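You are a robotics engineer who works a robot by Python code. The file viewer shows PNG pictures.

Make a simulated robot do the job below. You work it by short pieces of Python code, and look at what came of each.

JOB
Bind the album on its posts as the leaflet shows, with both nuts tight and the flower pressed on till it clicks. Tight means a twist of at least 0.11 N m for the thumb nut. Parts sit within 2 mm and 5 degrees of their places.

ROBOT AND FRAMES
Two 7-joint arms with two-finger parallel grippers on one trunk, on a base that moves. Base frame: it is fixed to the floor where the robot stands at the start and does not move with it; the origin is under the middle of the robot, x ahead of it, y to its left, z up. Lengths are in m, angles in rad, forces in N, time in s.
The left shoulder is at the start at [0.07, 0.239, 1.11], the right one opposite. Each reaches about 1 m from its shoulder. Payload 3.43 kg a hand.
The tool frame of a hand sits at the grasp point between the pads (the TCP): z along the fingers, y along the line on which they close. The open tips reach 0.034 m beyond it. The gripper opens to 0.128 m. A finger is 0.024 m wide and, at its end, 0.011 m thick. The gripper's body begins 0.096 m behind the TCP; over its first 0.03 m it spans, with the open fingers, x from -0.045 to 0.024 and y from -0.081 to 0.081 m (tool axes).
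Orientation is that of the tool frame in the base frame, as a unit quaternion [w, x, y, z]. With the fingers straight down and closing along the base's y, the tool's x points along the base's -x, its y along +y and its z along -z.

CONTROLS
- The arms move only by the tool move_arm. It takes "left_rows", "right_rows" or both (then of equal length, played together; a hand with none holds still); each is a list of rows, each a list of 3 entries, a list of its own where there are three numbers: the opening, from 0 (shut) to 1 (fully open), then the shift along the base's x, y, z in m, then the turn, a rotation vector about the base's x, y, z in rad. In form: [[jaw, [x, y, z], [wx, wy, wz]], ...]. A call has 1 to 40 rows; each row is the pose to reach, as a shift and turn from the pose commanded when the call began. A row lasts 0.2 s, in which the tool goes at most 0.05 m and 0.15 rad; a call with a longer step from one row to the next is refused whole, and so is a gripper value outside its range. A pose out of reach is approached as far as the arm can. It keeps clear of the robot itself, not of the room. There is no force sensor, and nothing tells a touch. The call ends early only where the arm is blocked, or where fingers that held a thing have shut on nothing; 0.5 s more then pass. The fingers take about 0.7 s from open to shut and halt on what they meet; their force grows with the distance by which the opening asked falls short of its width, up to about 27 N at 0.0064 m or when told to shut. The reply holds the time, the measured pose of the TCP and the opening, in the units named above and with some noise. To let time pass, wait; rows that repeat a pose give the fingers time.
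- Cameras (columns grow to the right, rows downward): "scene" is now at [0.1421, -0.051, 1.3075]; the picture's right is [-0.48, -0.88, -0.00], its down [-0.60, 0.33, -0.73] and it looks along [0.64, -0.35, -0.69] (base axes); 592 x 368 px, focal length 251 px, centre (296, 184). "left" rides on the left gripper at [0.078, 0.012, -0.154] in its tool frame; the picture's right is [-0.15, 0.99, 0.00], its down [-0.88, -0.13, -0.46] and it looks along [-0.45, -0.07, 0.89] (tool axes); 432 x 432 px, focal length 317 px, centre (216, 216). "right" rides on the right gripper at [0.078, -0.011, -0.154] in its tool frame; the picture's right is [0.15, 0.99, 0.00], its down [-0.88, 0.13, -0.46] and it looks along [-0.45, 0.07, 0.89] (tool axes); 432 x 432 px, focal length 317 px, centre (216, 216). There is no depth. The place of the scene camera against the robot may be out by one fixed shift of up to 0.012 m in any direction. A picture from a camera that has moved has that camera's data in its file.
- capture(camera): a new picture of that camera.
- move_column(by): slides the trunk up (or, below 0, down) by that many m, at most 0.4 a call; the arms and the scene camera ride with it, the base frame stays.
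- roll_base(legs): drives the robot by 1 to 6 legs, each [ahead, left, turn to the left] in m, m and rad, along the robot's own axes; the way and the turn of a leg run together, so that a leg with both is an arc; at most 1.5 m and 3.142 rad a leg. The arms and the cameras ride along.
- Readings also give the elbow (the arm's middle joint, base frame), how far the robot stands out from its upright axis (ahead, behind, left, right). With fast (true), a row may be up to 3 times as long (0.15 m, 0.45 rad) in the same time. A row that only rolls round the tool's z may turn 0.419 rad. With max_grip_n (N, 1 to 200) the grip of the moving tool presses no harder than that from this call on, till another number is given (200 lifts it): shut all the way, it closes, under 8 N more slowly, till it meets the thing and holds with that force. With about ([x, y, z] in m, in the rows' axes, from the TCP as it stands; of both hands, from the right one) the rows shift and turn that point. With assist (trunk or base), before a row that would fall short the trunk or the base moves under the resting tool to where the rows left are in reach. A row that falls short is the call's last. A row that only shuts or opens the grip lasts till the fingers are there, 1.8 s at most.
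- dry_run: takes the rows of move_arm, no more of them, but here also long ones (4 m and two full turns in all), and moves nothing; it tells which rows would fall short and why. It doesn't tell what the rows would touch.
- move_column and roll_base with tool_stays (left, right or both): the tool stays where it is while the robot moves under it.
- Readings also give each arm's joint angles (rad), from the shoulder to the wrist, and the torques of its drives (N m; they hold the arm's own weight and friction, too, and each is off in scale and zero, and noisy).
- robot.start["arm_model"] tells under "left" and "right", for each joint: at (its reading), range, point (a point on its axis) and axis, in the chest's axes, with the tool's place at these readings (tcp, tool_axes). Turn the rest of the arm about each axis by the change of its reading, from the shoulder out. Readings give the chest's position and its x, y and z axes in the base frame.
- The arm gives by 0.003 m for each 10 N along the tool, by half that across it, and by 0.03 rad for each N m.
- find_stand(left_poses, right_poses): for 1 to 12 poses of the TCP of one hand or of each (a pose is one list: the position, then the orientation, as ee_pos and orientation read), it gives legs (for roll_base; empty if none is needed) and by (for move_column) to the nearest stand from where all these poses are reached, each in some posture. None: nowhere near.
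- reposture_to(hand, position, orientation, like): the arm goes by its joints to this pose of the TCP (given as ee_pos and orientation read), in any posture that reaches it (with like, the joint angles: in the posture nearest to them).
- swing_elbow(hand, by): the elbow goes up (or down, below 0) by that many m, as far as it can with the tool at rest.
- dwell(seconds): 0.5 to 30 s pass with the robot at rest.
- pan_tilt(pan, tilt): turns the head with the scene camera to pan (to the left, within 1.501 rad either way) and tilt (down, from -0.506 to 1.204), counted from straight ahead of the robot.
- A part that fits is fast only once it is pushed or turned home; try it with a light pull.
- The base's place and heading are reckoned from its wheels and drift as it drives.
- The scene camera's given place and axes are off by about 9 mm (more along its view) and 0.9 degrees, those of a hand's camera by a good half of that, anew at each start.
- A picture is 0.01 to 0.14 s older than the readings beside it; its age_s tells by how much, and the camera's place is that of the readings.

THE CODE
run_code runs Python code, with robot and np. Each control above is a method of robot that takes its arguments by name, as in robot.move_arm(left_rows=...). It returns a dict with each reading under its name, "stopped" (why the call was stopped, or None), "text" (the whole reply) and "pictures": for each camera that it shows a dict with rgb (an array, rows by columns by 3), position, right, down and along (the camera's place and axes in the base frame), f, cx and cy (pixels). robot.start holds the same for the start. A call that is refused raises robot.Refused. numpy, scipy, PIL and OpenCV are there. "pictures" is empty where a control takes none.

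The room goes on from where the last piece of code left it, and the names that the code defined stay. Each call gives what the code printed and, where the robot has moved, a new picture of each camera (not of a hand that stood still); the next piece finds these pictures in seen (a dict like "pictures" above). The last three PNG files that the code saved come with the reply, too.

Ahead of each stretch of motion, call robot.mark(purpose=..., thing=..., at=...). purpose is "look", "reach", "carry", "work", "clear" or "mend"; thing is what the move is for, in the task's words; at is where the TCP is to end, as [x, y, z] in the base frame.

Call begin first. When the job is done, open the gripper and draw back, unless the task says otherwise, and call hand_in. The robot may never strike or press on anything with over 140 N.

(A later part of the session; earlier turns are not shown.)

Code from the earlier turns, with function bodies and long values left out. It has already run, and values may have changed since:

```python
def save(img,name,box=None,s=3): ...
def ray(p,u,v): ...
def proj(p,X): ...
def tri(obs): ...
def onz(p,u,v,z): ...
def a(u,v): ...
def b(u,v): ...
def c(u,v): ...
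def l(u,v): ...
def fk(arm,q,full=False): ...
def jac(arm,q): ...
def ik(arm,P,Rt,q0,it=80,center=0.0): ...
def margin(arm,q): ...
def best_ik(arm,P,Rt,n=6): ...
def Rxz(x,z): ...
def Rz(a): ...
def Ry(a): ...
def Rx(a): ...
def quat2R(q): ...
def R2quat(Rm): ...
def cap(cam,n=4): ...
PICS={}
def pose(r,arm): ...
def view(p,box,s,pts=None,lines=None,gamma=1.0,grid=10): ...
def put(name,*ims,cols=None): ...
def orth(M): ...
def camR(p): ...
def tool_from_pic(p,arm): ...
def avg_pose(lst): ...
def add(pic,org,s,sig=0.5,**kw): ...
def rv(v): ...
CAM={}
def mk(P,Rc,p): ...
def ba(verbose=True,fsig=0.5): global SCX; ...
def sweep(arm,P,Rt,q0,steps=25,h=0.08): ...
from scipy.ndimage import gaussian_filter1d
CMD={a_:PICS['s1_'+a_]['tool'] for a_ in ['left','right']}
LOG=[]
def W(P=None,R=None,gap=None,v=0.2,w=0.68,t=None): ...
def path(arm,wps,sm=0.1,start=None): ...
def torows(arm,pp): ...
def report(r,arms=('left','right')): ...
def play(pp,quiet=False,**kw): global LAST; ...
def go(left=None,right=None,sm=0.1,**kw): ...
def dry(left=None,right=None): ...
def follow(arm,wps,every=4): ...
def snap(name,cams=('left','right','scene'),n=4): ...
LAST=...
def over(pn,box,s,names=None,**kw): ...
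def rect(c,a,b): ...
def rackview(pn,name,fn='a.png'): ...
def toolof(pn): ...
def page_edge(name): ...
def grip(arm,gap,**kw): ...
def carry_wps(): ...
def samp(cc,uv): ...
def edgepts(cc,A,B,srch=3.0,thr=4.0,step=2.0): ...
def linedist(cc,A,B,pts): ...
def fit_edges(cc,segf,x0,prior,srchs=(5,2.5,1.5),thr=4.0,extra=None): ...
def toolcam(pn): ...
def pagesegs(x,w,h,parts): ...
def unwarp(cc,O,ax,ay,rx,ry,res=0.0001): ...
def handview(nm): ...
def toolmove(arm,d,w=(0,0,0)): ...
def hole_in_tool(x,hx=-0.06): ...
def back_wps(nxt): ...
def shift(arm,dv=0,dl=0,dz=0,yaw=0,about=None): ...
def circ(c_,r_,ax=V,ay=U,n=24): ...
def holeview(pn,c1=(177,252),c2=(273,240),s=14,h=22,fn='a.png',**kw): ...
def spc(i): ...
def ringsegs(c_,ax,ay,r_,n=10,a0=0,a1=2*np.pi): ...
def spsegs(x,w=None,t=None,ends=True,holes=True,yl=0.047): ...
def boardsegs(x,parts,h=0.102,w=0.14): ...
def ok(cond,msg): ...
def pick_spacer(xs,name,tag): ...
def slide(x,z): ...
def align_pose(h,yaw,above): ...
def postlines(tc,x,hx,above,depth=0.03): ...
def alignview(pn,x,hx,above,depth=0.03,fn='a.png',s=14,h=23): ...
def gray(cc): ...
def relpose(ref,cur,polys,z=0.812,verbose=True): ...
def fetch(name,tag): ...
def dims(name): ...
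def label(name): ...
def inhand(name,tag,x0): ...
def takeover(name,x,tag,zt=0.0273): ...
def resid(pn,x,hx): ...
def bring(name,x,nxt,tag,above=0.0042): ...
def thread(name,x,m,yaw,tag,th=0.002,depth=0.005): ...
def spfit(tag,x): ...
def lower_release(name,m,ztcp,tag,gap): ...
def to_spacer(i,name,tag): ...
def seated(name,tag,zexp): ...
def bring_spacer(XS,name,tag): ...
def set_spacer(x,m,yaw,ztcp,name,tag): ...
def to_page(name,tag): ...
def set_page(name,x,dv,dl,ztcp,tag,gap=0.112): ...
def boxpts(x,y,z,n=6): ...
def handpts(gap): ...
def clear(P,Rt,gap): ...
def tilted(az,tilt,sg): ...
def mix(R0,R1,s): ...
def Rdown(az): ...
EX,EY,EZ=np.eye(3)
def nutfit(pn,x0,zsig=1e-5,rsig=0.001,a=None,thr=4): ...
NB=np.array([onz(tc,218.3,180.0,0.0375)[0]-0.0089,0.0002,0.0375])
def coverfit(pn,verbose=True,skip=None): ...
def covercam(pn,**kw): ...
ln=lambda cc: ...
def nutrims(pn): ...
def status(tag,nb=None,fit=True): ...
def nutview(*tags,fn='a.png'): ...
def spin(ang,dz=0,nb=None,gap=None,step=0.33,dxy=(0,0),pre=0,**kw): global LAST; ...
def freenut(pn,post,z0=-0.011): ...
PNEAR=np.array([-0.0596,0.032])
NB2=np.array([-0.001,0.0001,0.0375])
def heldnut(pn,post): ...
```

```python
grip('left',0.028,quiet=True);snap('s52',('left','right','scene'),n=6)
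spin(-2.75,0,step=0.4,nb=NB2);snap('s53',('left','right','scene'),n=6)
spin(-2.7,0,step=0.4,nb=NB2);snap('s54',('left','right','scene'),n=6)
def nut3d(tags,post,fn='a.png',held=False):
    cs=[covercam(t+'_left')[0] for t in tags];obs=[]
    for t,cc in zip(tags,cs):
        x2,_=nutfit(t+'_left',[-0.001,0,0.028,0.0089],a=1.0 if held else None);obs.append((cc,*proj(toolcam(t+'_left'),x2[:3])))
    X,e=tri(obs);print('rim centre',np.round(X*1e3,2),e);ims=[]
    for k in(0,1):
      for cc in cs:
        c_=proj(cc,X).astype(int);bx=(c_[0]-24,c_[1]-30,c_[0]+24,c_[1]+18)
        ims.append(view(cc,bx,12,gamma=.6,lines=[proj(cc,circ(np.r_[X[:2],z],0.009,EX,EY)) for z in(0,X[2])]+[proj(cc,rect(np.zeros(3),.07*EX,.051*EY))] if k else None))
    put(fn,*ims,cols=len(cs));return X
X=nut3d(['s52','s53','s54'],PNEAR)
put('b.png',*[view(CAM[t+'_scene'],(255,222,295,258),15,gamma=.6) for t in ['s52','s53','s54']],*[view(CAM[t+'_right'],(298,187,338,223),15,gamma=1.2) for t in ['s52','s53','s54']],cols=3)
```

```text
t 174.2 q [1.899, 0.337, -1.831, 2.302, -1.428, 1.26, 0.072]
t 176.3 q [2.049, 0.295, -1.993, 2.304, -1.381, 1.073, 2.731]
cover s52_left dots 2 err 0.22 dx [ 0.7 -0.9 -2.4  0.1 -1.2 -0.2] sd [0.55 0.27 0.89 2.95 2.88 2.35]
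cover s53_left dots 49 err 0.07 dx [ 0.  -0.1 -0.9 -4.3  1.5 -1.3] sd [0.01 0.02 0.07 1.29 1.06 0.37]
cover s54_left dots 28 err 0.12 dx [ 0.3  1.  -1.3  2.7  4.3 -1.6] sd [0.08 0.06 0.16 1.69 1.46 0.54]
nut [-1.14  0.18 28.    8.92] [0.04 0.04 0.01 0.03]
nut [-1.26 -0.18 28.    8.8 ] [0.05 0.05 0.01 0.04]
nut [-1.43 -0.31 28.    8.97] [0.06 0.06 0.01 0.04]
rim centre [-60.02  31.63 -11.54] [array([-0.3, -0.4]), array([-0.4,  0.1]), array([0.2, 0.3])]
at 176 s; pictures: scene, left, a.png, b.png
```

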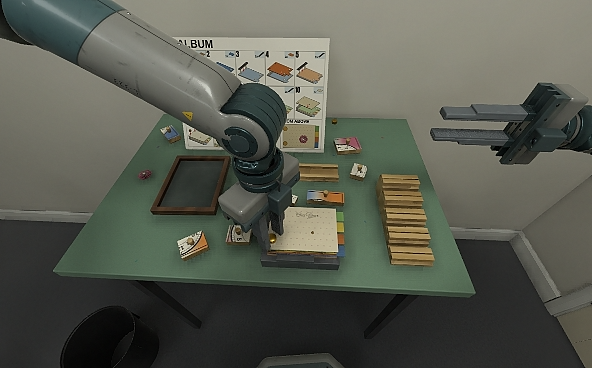

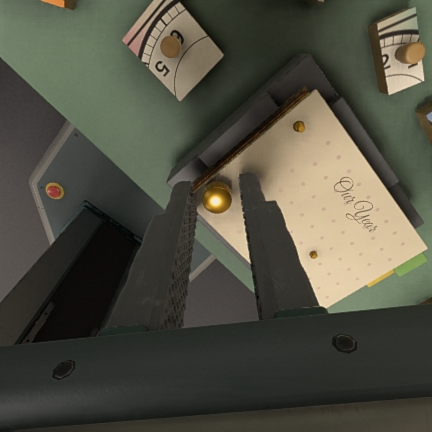

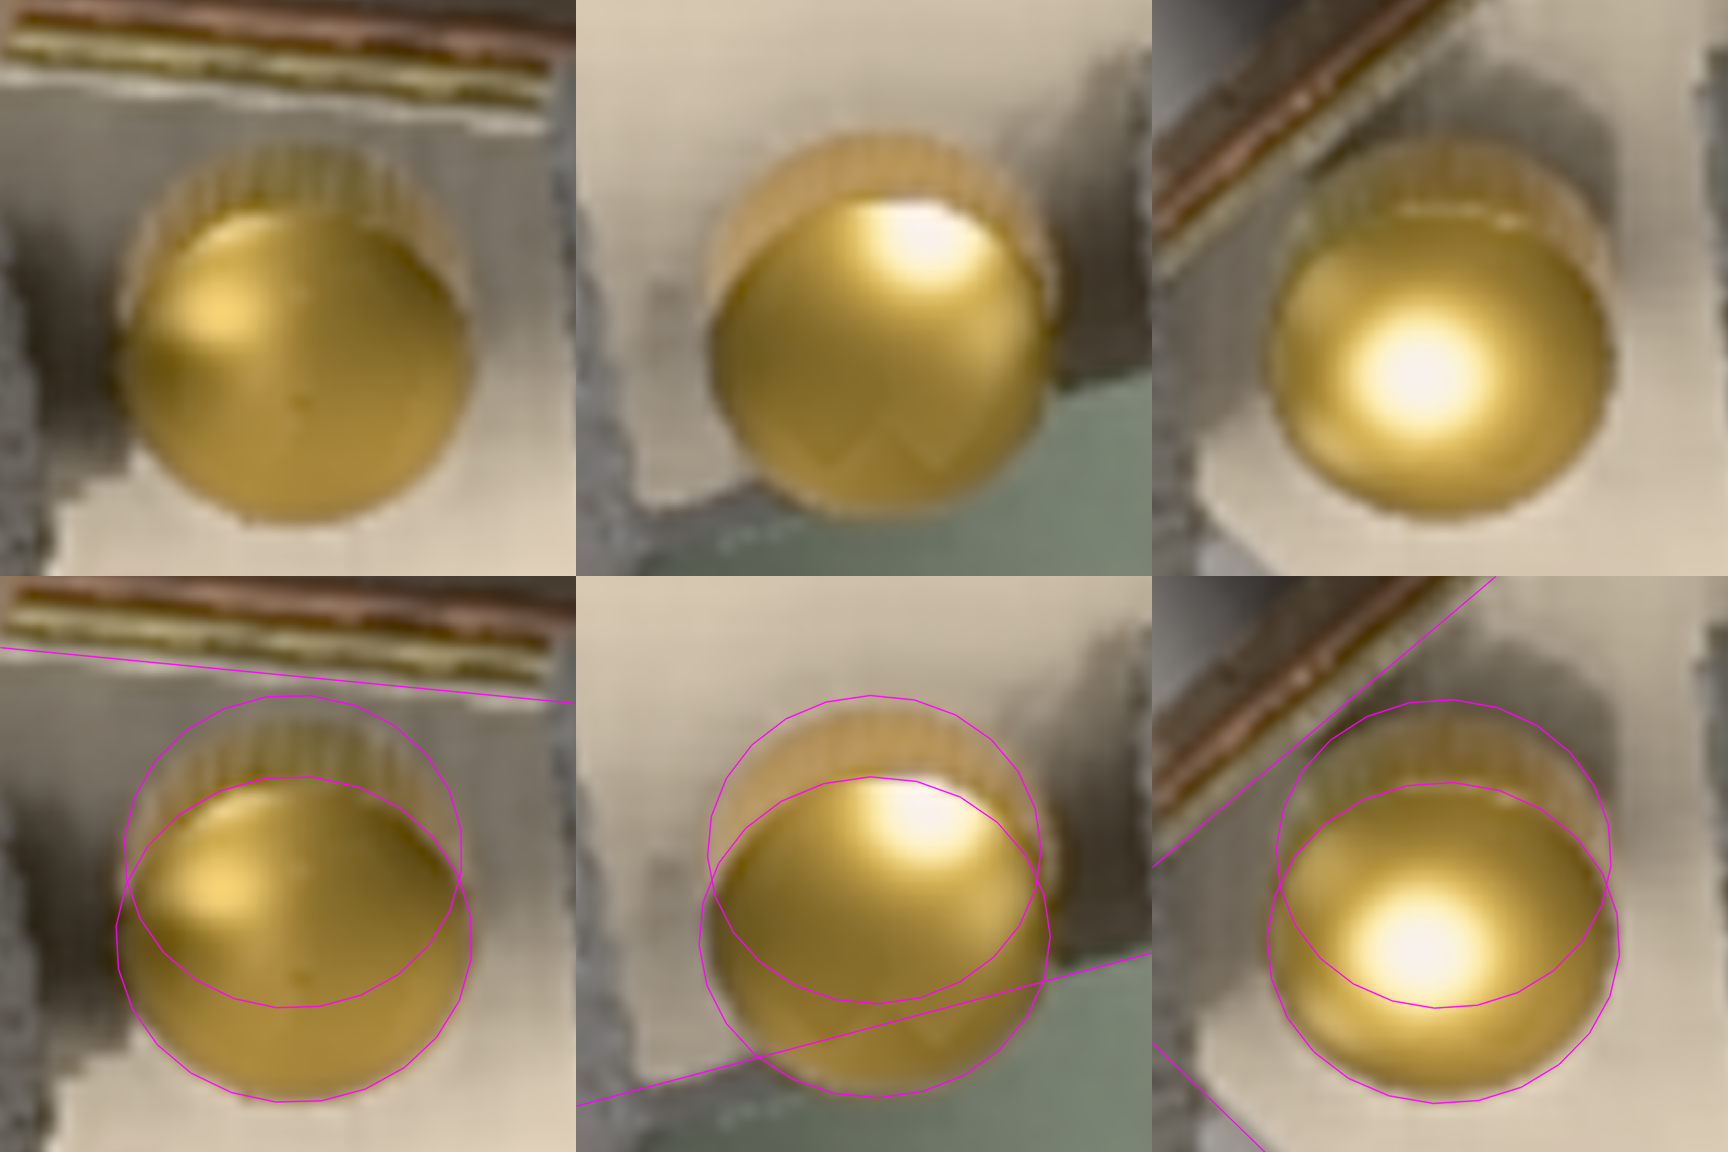

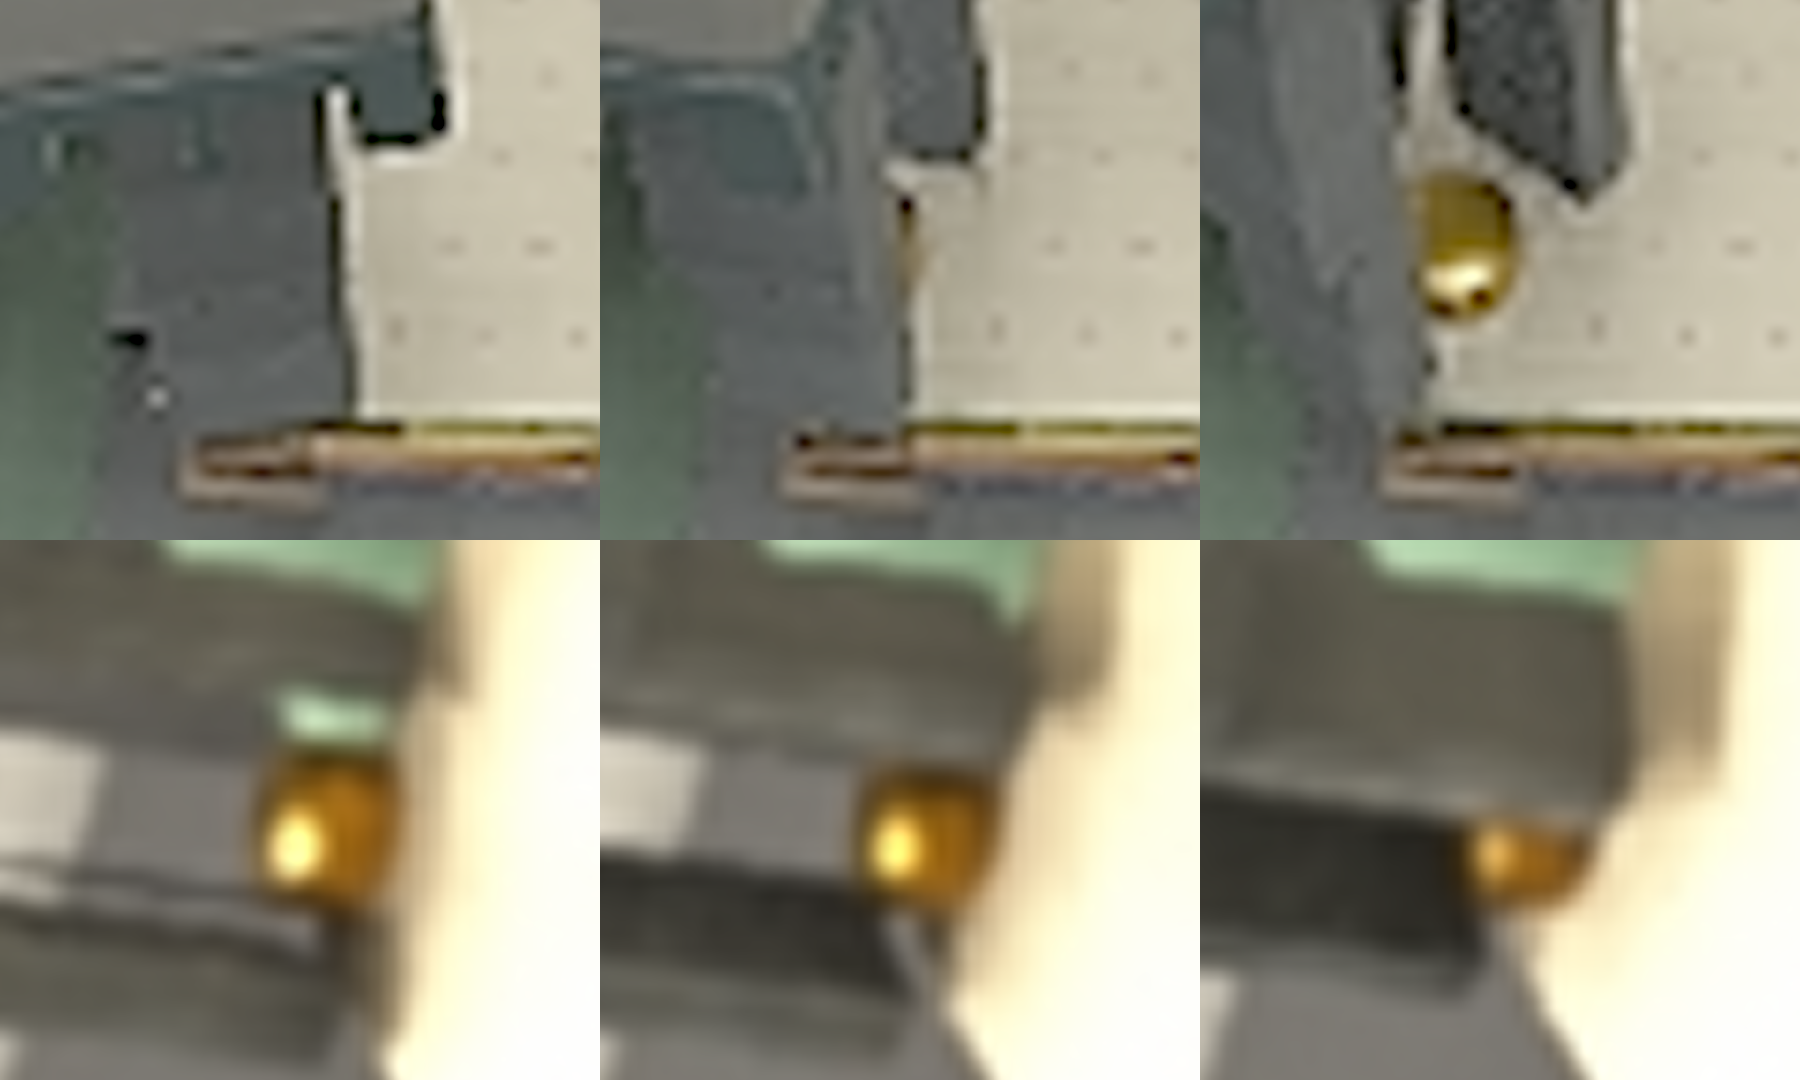

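```python
go(left=[W(*toolmove('left',[-0.001,-0.0001,-0.0012]),gap=0.023,t=0.2)],quiet=True)
grip('left',0.0,max_grip_n=11,quiet=True)
NB=np.array([-0.0001,0.0001,0.0375])
status('s55')
spin(2.7,-0.0006);status('s56')
spin(2.75,-0.0006);status('s57')
for t in ['s55','s56','s57']: heldnut(t+'_left',X[:2])
nutview('s55','s56','s57')
```

```text
cover s55_left dots 34 err 0.09 dx [ 0.2  0.  -0.6  1.2  5.  -0.5] sd [0.07 0.05 0.14 1.44 1.24 0.49]
grip point in cover frame [-60.18  31.82  -2.02] minus cmd [-2.04  2.25 -0.08] tilt [3.3 2.8] yaw vs cmd -0.1 gap 0.0175 tau [23.93, 0.76, 3.6, -0.19, 0.38, -0.51, 0.06]
nut [-0.01  0.19 28.    8.93] [0.04 0.06 0.01 0.04]
t 180.6 q [1.888, 0.342, -1.82, 2.309, -1.443, 1.272, 0.08]
cover s56_left dots 48 err 0.07 dx [-0.5  0.6 -0.1 -3.6  1.1  2.9] sd [0.01 0.02 0.07 1.32 1.05 0.37]
grip point in cover frame [-59.58  32.04  -2.28] minus cmd [-1.44  2.47 -0.95] tilt [-3.9 -6.6] yaw vs cmd 4.1 gap 0.0175 tau [23.43, 0.96, 4.64, 0.81, 0.36, -0.45, -0.01]
nut [-0.23 -0.01 28.    8.81] [0.05 0.07 0.01 0.04]
t 183.1 q [1.78, 0.363, -1.703, 2.307, -1.466, 1.398, -2.66]
cover s57_left dots 3 err 0.19 dx [ 0.1 -1.1 -1.8  0.8 -1.2  0.6] sd [0.5  0.25 0.8  2.95 2.82 2.  ]
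grip point in cover frame [-59.69  31.59  -0.68] minus cmd [-1.55  2.02  0.05] tilt [0.3 0.5] yaw vs cmd 2.8 gap 0.0175 tau [23.93, 0.38, 5.59, 0.04, 0.24, -1.11, -0.02]
nut [-0.18  0.21 28.    8.83] [0.04 0.06 0.01 0.03]
s55_left rim height 11.28 r 8.87
s56_left rim height 10.87 r 8.86
s57_left rim height 11.11 r 8.79
at 183 s; pictures: scene, left, a.png
```

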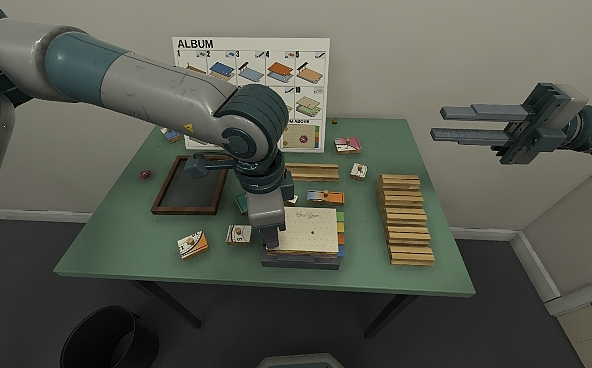

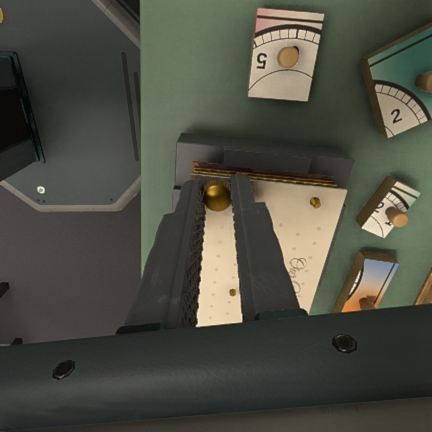

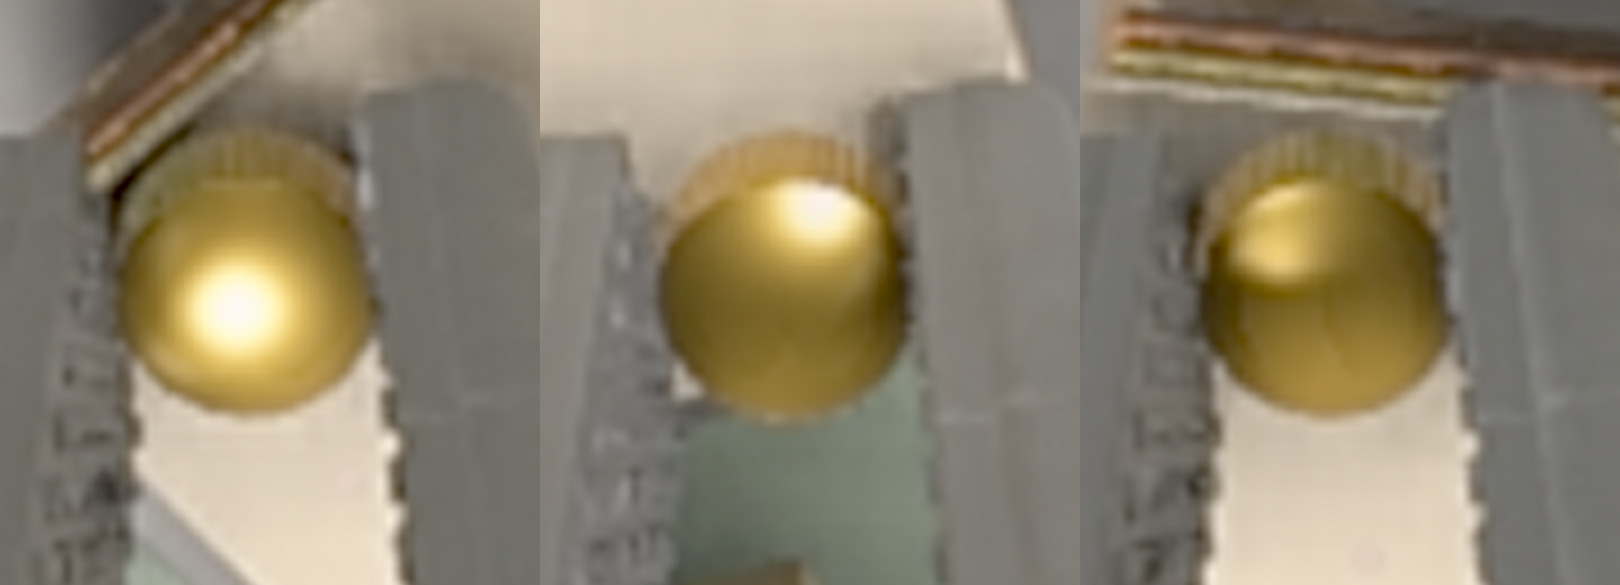

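```python
def knurl(t):
    pn=t+'_left';tc=toolcam(pn)
    x,sdv,info,E=fit_edges(tc,lambda x:ringsegs(x[:3],EX,EY,x[3],10,-1,1)+ringsegs(x[:3],EX,EY,x[3],10,np.pi-1,np.pi+1),[-0.0007,0.0001,0.028,0.0089],[.003,.00002,1e-5,.001],srchs=(4,2,1.5))
    th=np.arange(-0.75,1.0,0.0025);zz=np.arange(0,0.01,0.0001)
    X=x[:3]+0.009*(np.cos(th)[None,:,None]*EX+np.sin(th)[None,:,None]*EY)+zz[::-1,None,None]*EZ
    im=samp(tc,proj(tc,X));g=np.log(im[20:70].sum(2)).mean(0);g=g-gaussian_filter1d(g,30)
    N=np.arange(20,90);w=np.hanning(len(th));F=np.array([(g*w*np.exp(-1j*n*th)).sum()/w.sum() for n in N])
    return (np.clip(im/im.max(),0,1)**.7*255).astype(np.uint8),N,F
tags=['s43','s44','s45','s46','s47','s49','s50','s51','s55','s56','s57'];K=[knurl(t) for t in tags]
put('a.png',*[k[0] for k in K],cols=1)
N=K[0][1];S_=np.sum([np.abs(k[2])**2 for k in K],0);print(dict(zip(N.tolist(),np.round(np.sqrt(S_)*1e3).tolist())))
i=S_.argmax()
for t,k in zip(tags,K): print(t,N[i],round(abs(k[2][i])*1e3,1),round(np.angle(k[2][i]),2))
for t in ['s44','s45','s46','s47','s48','s49','s50','s51','s52','s53','s54','s55','s56','s57']:
    C,Rc,_=coverfit(t+'_left',False);cm=PICS[t+'_left']['cmd']['left'];print(t,round((Rc.T@(NB-C))[2]*1e3,2),round((0.8582+0.0375-cm[0][2])*1e3,2),round((0.8582+0.0375-PICS[t+'_left']['tool'][0][2])*1e3,2),PICS[t+'_left']['read']['left_joint torques'])
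```

```text
{20: 47.0, 21: 58.0, 22: 69.0, 23: 78.0, 24: 85.0, 25: 89.0, 26: 90.0, 27: 89.0, 28: 86.0, 29: 82.0, 30: 79.0, 31: 76.0, 32: 72.0, 33: 68.0, 34: 64.0, 35: 60.0, 36: 57.0, 37: 55.0, 38: 52.0, 39: 48.0, 40: 44.0, 41: 40.0, 42: 37.0, 43: 34.0, 44: 32.0, 45: 30.0, 46: 27.0, 47: 24.0, 48: 20.0, 49: 17.0, 50: 15.0, 51: 13.0, 52: 12.0, 53: 11.0, 54: 11.0, 55: 10.0, 56: 9.0, 57: 8.0, 58: 7.0, 59: 6.0, 60: 5.0, 61: 3.0, 62: 2.0, 63: 2.0, 64: 1.0, 65: 1.0, 66: 1.0, 67: 1.0, 68: 1.0, 69: 1.0, 70: 1.0, 71: 1.0, 72: 1.0, 73: 1.0, 74: 1.0, 75: 1.0, 76: 1.0, 77: 1.0, 78: 1.0, 79: 1.0, 80: 1.0, 81: 1.0, 82: 1.0, 83: 1.0, 84: 1.0, 85: 1.0, 86: 1.0, 87: 1.0, 88: 1.0, 89: 1.0}
s43 26 8.9 -1.34
s44 26 64.2 0.62
s45 26 51.0 0.69
s46 26 7.0 2.59
s47 26 10.4 2.52
s49 26 16.6 -0.25
s50 26 2.1 2.27
s51 26 26.7 -2.1
s55 26 5.9 -1.12
s56 26 1.8 -0.59
s57 26 8.4 2.35
s44 -8.4 -8.33 -9.82 [24.63, 0.53, 4.33, -0.03, 0.38, -0.61, 0.04]
s45 -4.68 -4.13 -5.24 [23.41, 0.6, 4.09, -0.51, 0.29, -0.61, -0.04]
s46 -3.71 -3.13 -4.28 [25.11, -0.23, 5.57, -0.38, 0.45, -0.54, -0.05]
s47 -1.52 -2.13 -3.64 [23.66, 0.93, 4.38, 0.56, 0.5, -0.44, -0.05]
s48 -2.15 -2.13 -3.41 [24.85, 0.81, 5.07, -0.16, 0.24, -0.55, 0.02]
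s49 -1.52 -2.13 -3.31 [24.86, 1.4, 5.0, -0.77, 0.34, -0.68, -0.06]
s50 -2.06 -1.13 -3.11 [25.05, 0.53, 5.97, 0.05, 0.33, -0.6, -0.05]
s51 -0.61 -0.73 -3.14 [24.37, -0.79, 5.69, 0.3, 0.02, -1.29, -0.04]
s52 0.66 -0.73 -1.63 [24.97, 1.33, 5.27, 1.28, 0.33, -0.48, 0.0]
s53 -1.82 -0.73 -2.81 [25.24, 0.55, 4.42, 0.3, 0.58, -0.54, 0.01]
s54 -0.92 -0.73 -2.49 [24.25, 1.15, 4.75, -0.37, 0.47, -0.54, 0.03]
s55 -2.02 -1.93 -2.84 [23.93, 0.76, 3.6, -0.19, 0.38, -0.51, 0.06]
s56 -2.28 -1.33 -2.49 [23.43, 0.96, 4.64, 0.81, 0.36, -0.45, -0.01]
s57 -0.68 -0.73 -2.41 [23.93, 0.38, 5.59, 0.04, 0.24, -1.11, -0.02]
at 183 s; pictures: a.png
```

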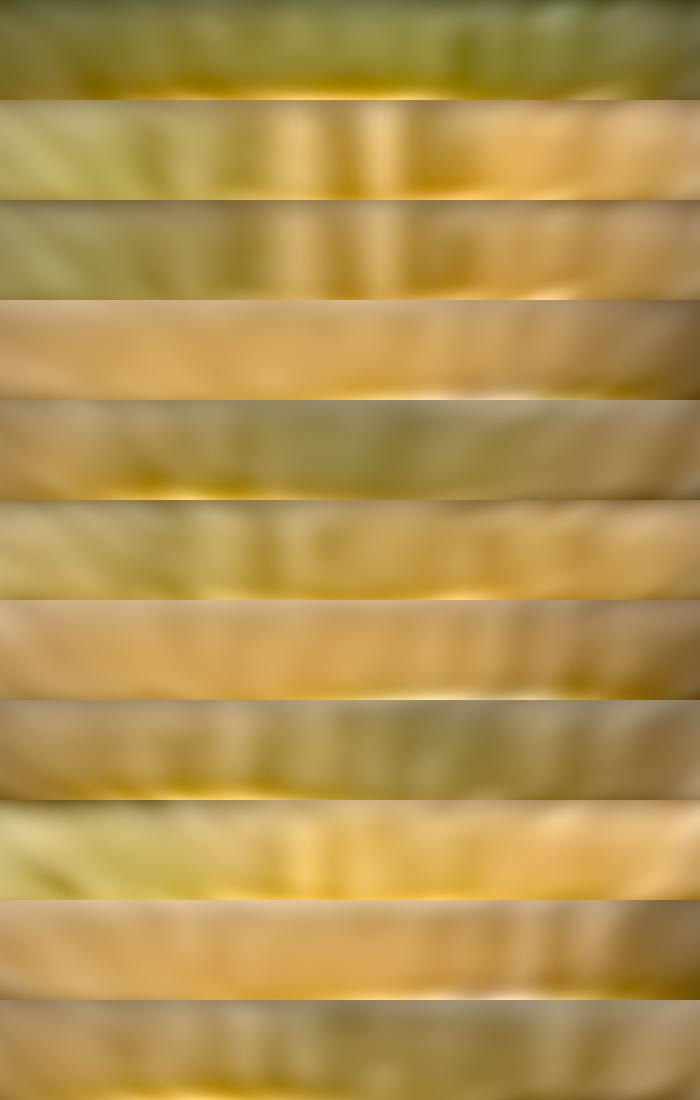

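```python
snap('s57',('left',),n=12)
spin(0.09,0);snap('s58',('left',),n=12);print(LAST['left_joint torques'])
import matplotlib;matplotlib.use('Agg')
```

```text
t 183.9 q [1.785, 0.365, -1.71, 2.306, -1.463, 1.389, -2.754]
[23.62, 0.17, 5.08, 0.71, 0.12, -0.99, -0.03]
Traceback (most recent call last):
  File "code77", line 4, in <module>
    import matplotlib;matplotlib.use('Agg')
    ^^^^^^^^^^^^^^^^^
ModuleNotFoundError: No module named 'matplotlib'
at 184 s; pictures: scene, left
```

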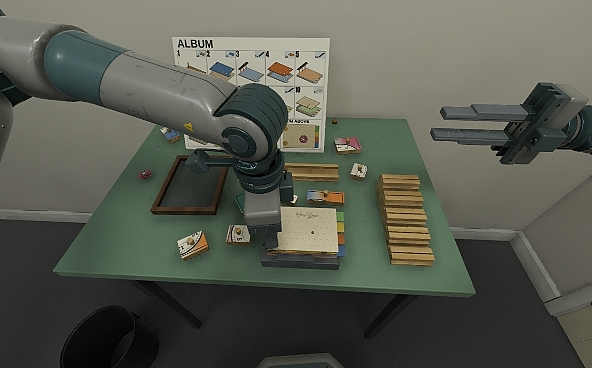

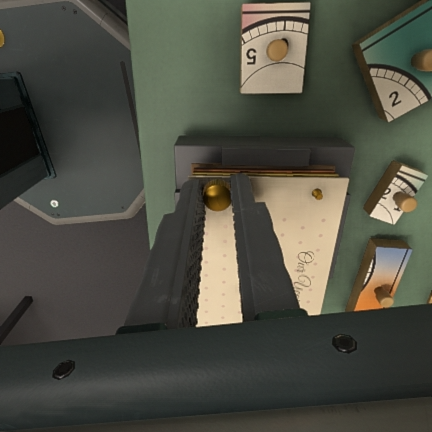

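```python
def kprof(t):
    im=knurl(t)[0].astype(float);g=np.log(im[20:70].sum(2)).mean(0);return (g-gaussian_filter1d(g,22))[40:-40]
def kcmp(a_,b_):
    A,B=kprof(a_),kprof(b_);print(a_,b_,'corr at shift 0:',round(np.corrcoef(A,B)[0,1],2),'amp',A.std().round(4),B.std().round(4),[ (round(s*.0025,3),round(float(np.corrcoef(A[60:-60],np.roll(B,s)[60:-60])[0,1]),2)) for s in range(-48,49,12)])
kcmp('s57','s58');kcmp('s44','s45')
put('a.png',*[view(CAM[t+'_left'],(198,172,240,217),16,gamma=.7) for t in ['s57','s58']])
```

```text
s57 s58 corr at shift 0: 0.93 amp 0.0354 0.0375 [(-0.12, -0.44), (-0.09, -0.69), (-0.06, -0.26), (-0.03, 0.54), (0.0, 0.93), (0.03, 0.46), (0.06, -0.37), (0.09, -0.72), (0.12, -0.39)]
s44 s45 corr at shift 0: 0.95 amp 0.0553 0.0461 [(-0.12, -0.66), (-0.09, -0.67), (-0.06, -0.18), (-0.03, 0.54), (0.0, 0.95), (0.03, 0.71), (0.06, 0.0), (0.09, -0.63), (0.12, -0.79)]
at 184 s; pictures: a.png
```

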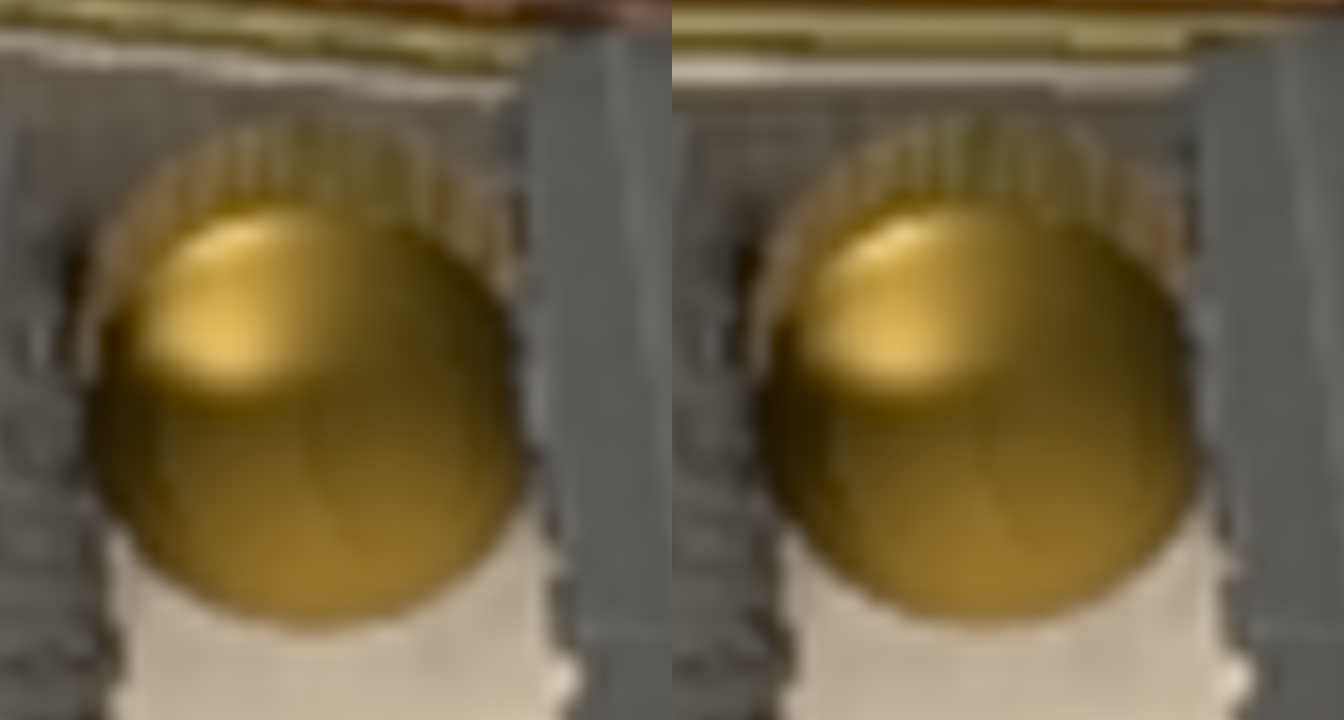

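```python
def rewind(ang,dz,tag,force=11):
    grip('left',0.027,quiet=True)
    spin(-ang,dz,step=0.4)
    snap(tag,('left',));x2,_=nutfit(tag+'_left',[0,0,0.028,0.0089]);ok(abs(x2[0])<0.0018 and abs(x2[1])<0.0012,'nut off')
    grip('left',0.0,max_grip_n=force,quiet=True)
rewind(5.54,0.0009,'s59')
status('s60')
spin(2.7,-0.0004);status('s61')
spin(2.75,-0.0004);status('s62')
spin(0.087,0);snap('s63',('left',),n=8);print(LAST['left_joint torques']);kcmp('s62','s63')
for t in ['s60','s61','s62']: heldnut(t+'_left',X[:2])
nutview('s60','s61','s58','s62','s63')
```

```text
t 188.1 q [2.046, 0.295, -1.986, 2.307, -1.384, 1.08, 2.744]
nut [ 0.47  0.29 28.    8.67] [0.06 0.06 0.01 0.04]
cover s60_left dots 34 err 0.1 dx [-0.   1.5 -0.9  1.4  4.4 -0.4] sd [0.07 0.05 0.14 1.43 1.23 0.49]
grip point in cover frame [-59.34  32.36  -1.29] minus cmd [-1.21  2.8   0.34] tilt [5.3 6.5] yaw vs cmd 3.6 gap 0.017 tau [25.26, 0.87, 4.79, 0.1, 0.51, -0.41, -0.07]
nut [ 1.01  0.18 28.    8.96] [0.05 0.07 0.01 0.05]
t 191.5 q [1.899, 0.335, -1.831, 2.307, -1.436, 1.265, 0.075]
cover s61_left dots 48 err 0.08 dx [ 0.3  0.1 -1.3 -2.2  1.3 -4.6] sd [0.01 0.02 0.07 1.28 1.04 0.36]
grip point in cover frame [-60.55  31.9   -1.75] minus cmd [-2.41  2.33 -0.52] tilt [-9.  -4.5] yaw vs cmd -6.1 gap 0.017 tau [25.61, -0.16, 5.9, -1.06, 0.12, -1.17, -0.03]
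nut [ 0.76  0.02 28.    8.78] [0.04 0.06 0.01 0.03]
t 194.0 q [1.792, 0.361, -1.716, 2.306, -1.459, 1.388, -2.662]
cover s62_left dots 3 err 0.19 dx [ 0.  -0.7 -2.8  0.5 -1.3  0.7] sd [0.48 0.24 0.78 2.93 2.8  1.93]
grip point in cover frame [-58.82  31.37  -0.26] minus cmd [-0.68  1.8   0.57] tilt [-3.4  2.5] yaw vs cmd 2.4 gap 0.017 tau [25.61, 0.4, 5.21, 0.54, 0.38, -0.55, -0.06]
nut [ 0.79  0.13 28.    8.82] [0.04 0.07 0.01 0.04]
t 194.8 q [1.785, 0.363, -1.709, 2.306, -1.463, 1.391, -2.744]
[25.43, 0.73, 6.16, 0.83, 0.32, -0.56, -0.06]
s62 s63 corr at shift 0: 0.85 amp 0.0246 0.0338 [(-0.12, -0.41), (-0.09, -0.74), (-0.06, -0.36), (-0.03, 0.44), (0.0, 0.85), (0.03, 0.45), (0.06, -0.32), (0.09, -0.68), (0.12, -0.37)]
s60_left rim height 10.22 r 9.02
s61_left rim height 10.22 r 8.83
s62_left rim height 10.65 r 8.77
at 195 s; pictures: scene, a.png
```

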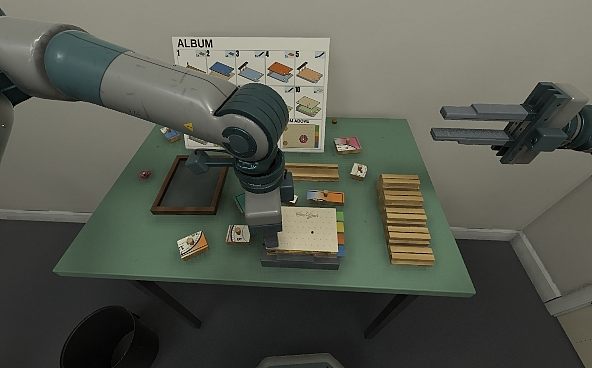

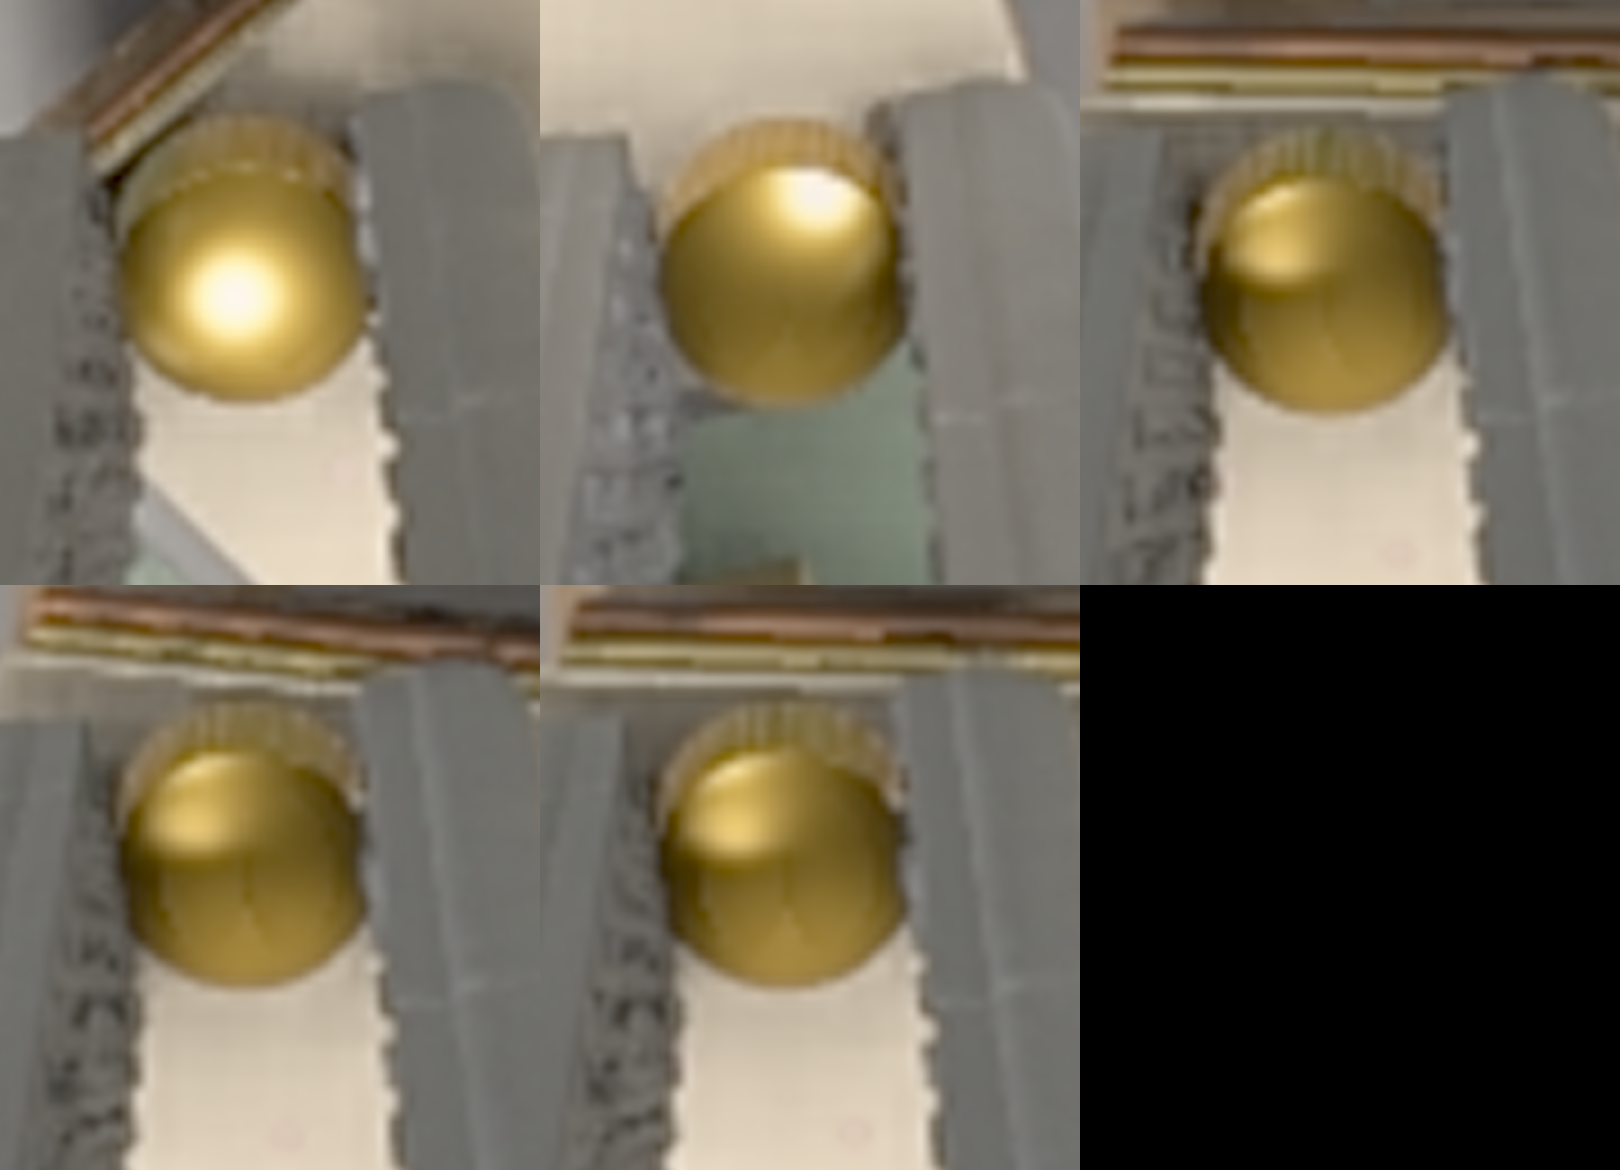

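```python
rewind(5.537,0.0006,'s64')
status('s65')
spin(2.7,-0.0003);status('s66')
if LAST['left_joint torques'][6]>-0.15:
    spin(2.75,-0.0003);status('s67')
else: snap('s67',('left',))
spin(0.087,0);snap('s68',('left',),n=8);print(LAST['left_joint torques']);kcmp('s67','s68')
for t in ['s65','s66','s67']: heldnut(t+'_left',X[:2])
nutview('s65','s66','s63','s67','s68')
```

```text
t 198.8 q [2.035, 0.298, -1.972, 2.304, -1.386, 1.094, 2.74]
nut [ 1.7  -0.34 28.    8.82] [0.06 0.06 0.01 0.05]
cover s65_left dots 34 err 0.12 dx [-0.3  0.3 -0.8  1.6  7.1  2. ] sd [0.07 0.05 0.14 1.43 1.27 0.49]
grip point in cover frame [-59.17  32.24  -1.36] minus cmd [-1.03  2.67  0.07] tilt [3.4 3.2] yaw vs cmd 3.2 gap 0.0176 tau [24.8, 0.66, 3.47, 0.02, 0.37, -0.5, -0.06]
nut [ 1.43  0.23 28.    8.87] [0.05 0.07 0.01 0.04]
t 202.7 q [1.887, 0.342, -1.82, 2.309, -1.442, 1.269, 0.077]
cover s66_left dots 49 err 0.06 dx [ 0.4 -1.1 -0.6 -1.8  2.  -2.3] sd [0.01 0.02 0.07 1.26 1.05 0.36]
grip point in cover frame [-59.24  31.67  -1.99] minus cmd [-1.1   2.1  -0.86] tilt [-0.7 -2.6] yaw vs cmd -2.2 gap 0.0172 tau [24.55, 1.12, 5.94, 0.32, 0.35, -0.71, 0.05]
nut [-0.13  0.13 28.    8.76] [0.05 0.07 0.01 0.04]
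t 205.3 q [1.773, 0.367, -1.703, 2.309, -1.473, 1.396, -2.662]
cover s67_left dots 3 err 0.18 dx [ 0.6 -0.5 -1.6  0.9 -1.6 -0.3] sd [0.48 0.24 0.78 2.95 2.83 1.95]
grip point in cover frame [-58.94  30.85  -0.27] minus cmd [-0.8   1.28  0.56] tilt [4.4 1.3] yaw vs cmd -1.5 gap 0.0173 tau [24.63, 0.98, 5.49, 0.44, 0.43, -0.58, 0.03]
nut [ 0.77  0.29 28.    8.77] [0.04 0.06 0.01 0.03]
t 206.0 q [1.768, 0.365, -1.698, 2.306, -1.471, 1.403, -2.744]
[24.52, 0.07, 6.08, -0.12, 0.16, -0.76, -0.06]
s67 s68 corr at shift 0: -0.63 amp 0.0306 0.0209 [(-0.12, 0.45), (-0.09, 0.61), (-0.06, 0.12), (-0.03, -0.54), (0.0, -0.67), (0.03, -0.11), (0.06, 0.57), (0.09, 0.65), (0.12, 0.12)]
s65_left rim height 9.63 r 8.93
s66_left rim height 9.74 r 8.84
s67_left rim height 10.54 r 8.66
at 206 s; pictures: scene, a.png
```

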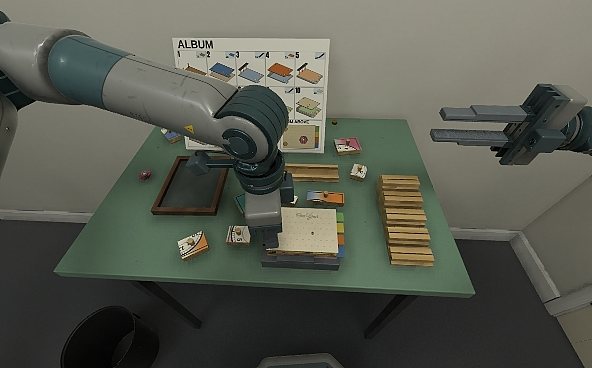

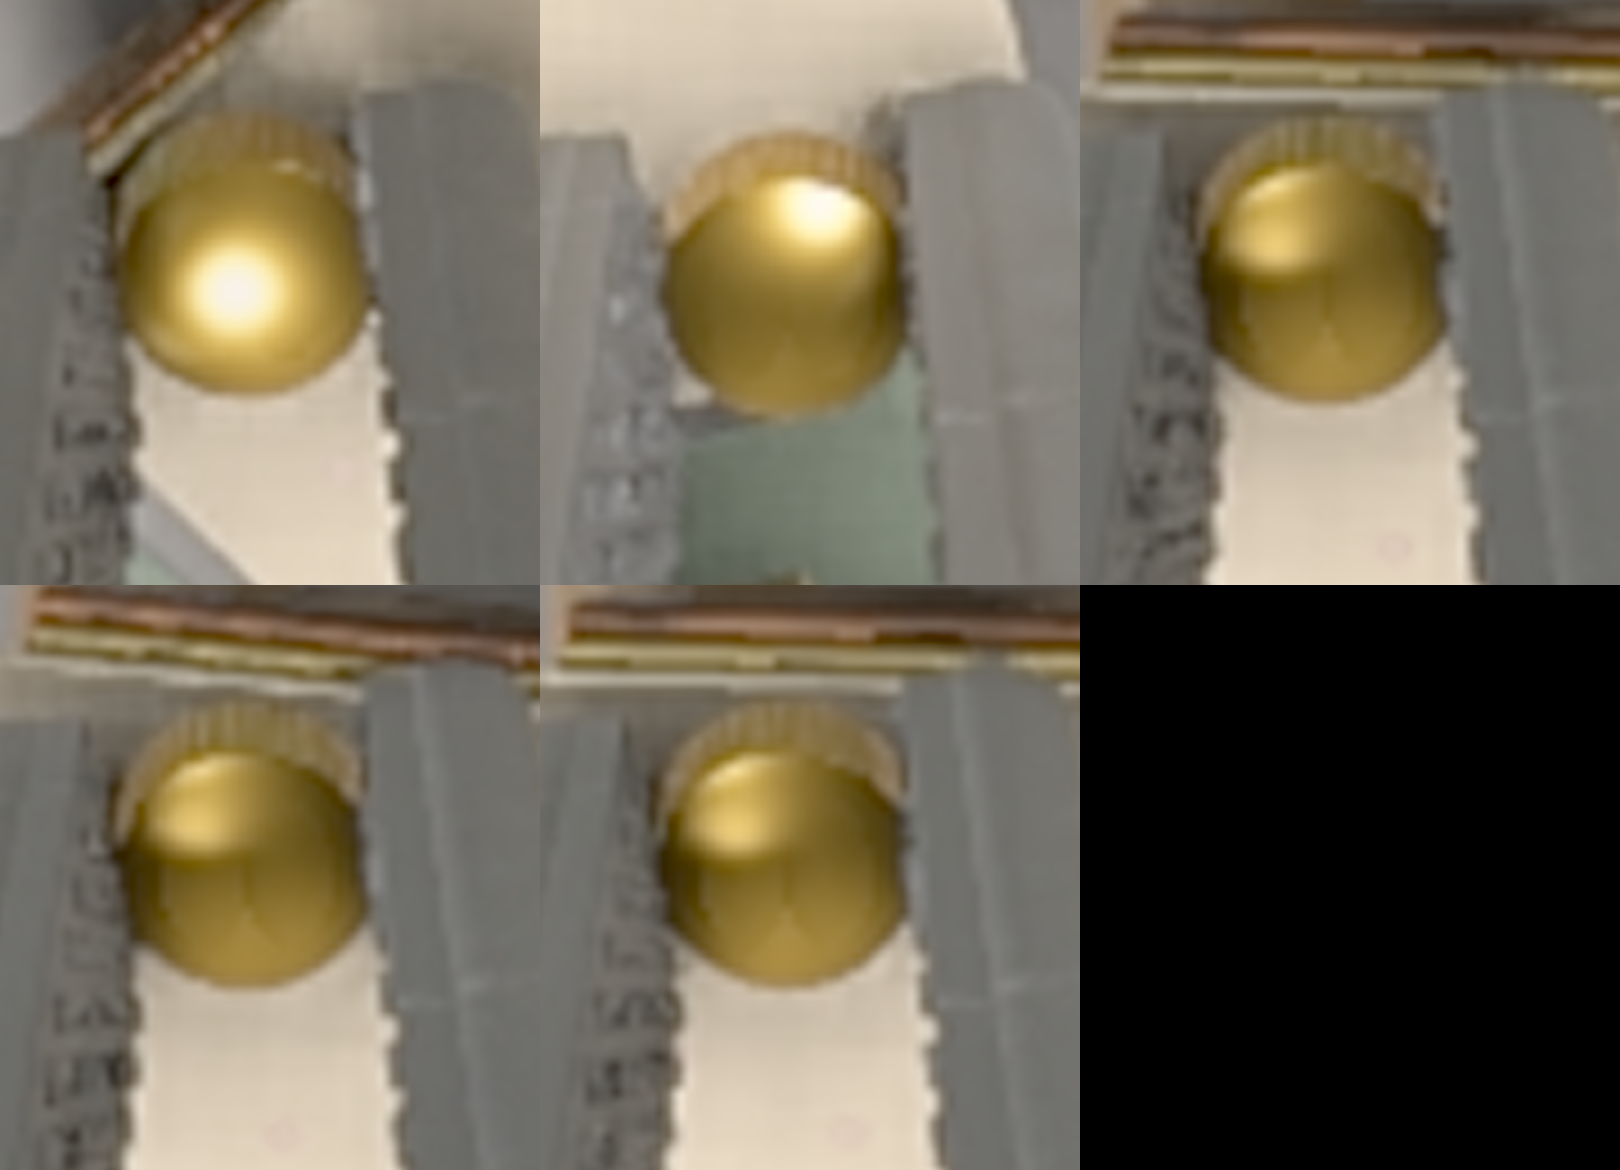

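```python
def kshift(a_,b_):
    A,B=kprof(a_),kprof(b_);ss=np.arange(-45,46);cs=np.array([np.corrcoef(A[60:-60],np.roll(B,s)[60:-60])[0,1] for s in ss])
    pk=[(round(float(ss[i]*.0025),3),round(float(cs[i]),2)) for i in range(1,len(ss)-1) if cs[i]>cs[i-1] and cs[i]>cs[i+1]];print(a_,b_,'peaks',pk)
spin(0.07,0,step=0.012,max_grip_n=16);snap('s69',('left',),n=8);print(LAST['left_joint torques'],LAST['left_finger_gap']);kshift('s67','s68');kshift('s68','s69')
```

```text
t 208.1 q [1.782, 0.361, -1.705, 2.309, -1.466, 1.396, -2.812]
[24.54, 0.31, 6.36, 0.81, 0.17, -0.94, -0.13] 0.0169
s67 s68 peaks [(-0.098, 0.63), (0.077, 0.71)]
s68 s69 peaks [(0.068, 0.86)]
at 208 s; pictures: scene, left
```

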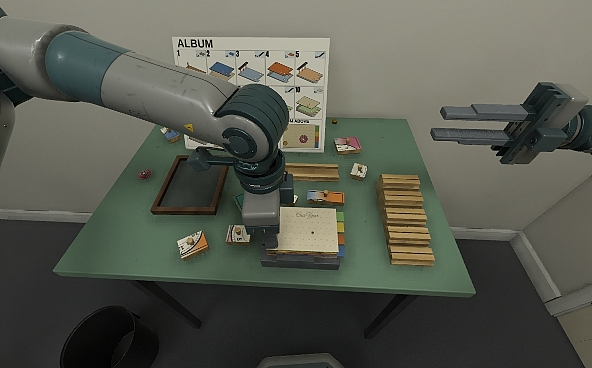

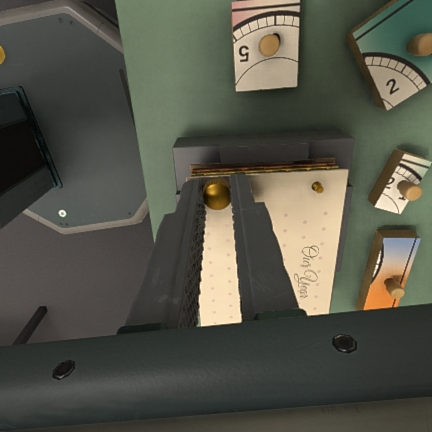

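```python
spin(0.13,0,step=0.02,max_grip_n=200);snap('s70',('left',),n=8);print(LAST['left_joint torques'],LAST['left_finger_gap']);kshift('s69','s70')
print([l_ for l_ in LAST['text'].split('\n') if 'allow' in l_])
nutview('s68','s69','s70')
print([(rd['time'],rd['left_joint torques'][6]) for rd,cm in LOG[-45:]])
```

```text
t 210.1 q [1.775, 0.365, -1.698, 2.309, -1.468, 1.405, -2.939]
[24.37, 0.14, 6.2, 1.67, 0.66, -0.8, -0.11] 0.0168
s69 s70 peaks [(-0.01, 0.67)]
["left joints allow a turn about the tool's z of: [0.0, -6.283]"]
[(128.1, 0.07), (128.6, -0.13), (130.8, 0.04), (131.4, 0.01), (135.9, -0.11), (137.3, 0.0), (138.6, 0.05), (139.3, -0.13), (142.5, 0.01), (143.7, -0.08), (144.2, -0.1), (148.2, 0.07), (149.3, 0.0), (150.4, -0.07), (154.2, 0.04), (155.4, -0.04), (157.8, -0.05), (160.3, -0.05), (161.6, -0.03), (165.1, 0.02), (166.1, -0.06), (168.6, -0.05), (171.1, -0.04), (172.2, 0.0), (174.2, 0.01), (176.3, 0.03), (177.3, -0.07), (178.1, 0.06), (180.6, -0.01), (183.1, -0.02), (183.9, -0.03), (184.5, -0.03), (188.1, 0.02), (189.0, -0.07), (191.5, -0.03), (194.0, -0.06), (194.8, -0.06), (195.3, -0.05), (198.8, 0.12), (200.1, -0.06), (202.7, 0.05), (205.3, 0.03), (206.0, -0.06), (208.1, -0.13), (210.1, -0.11)]
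at 210 s; pictures: scene, left, a.png
```

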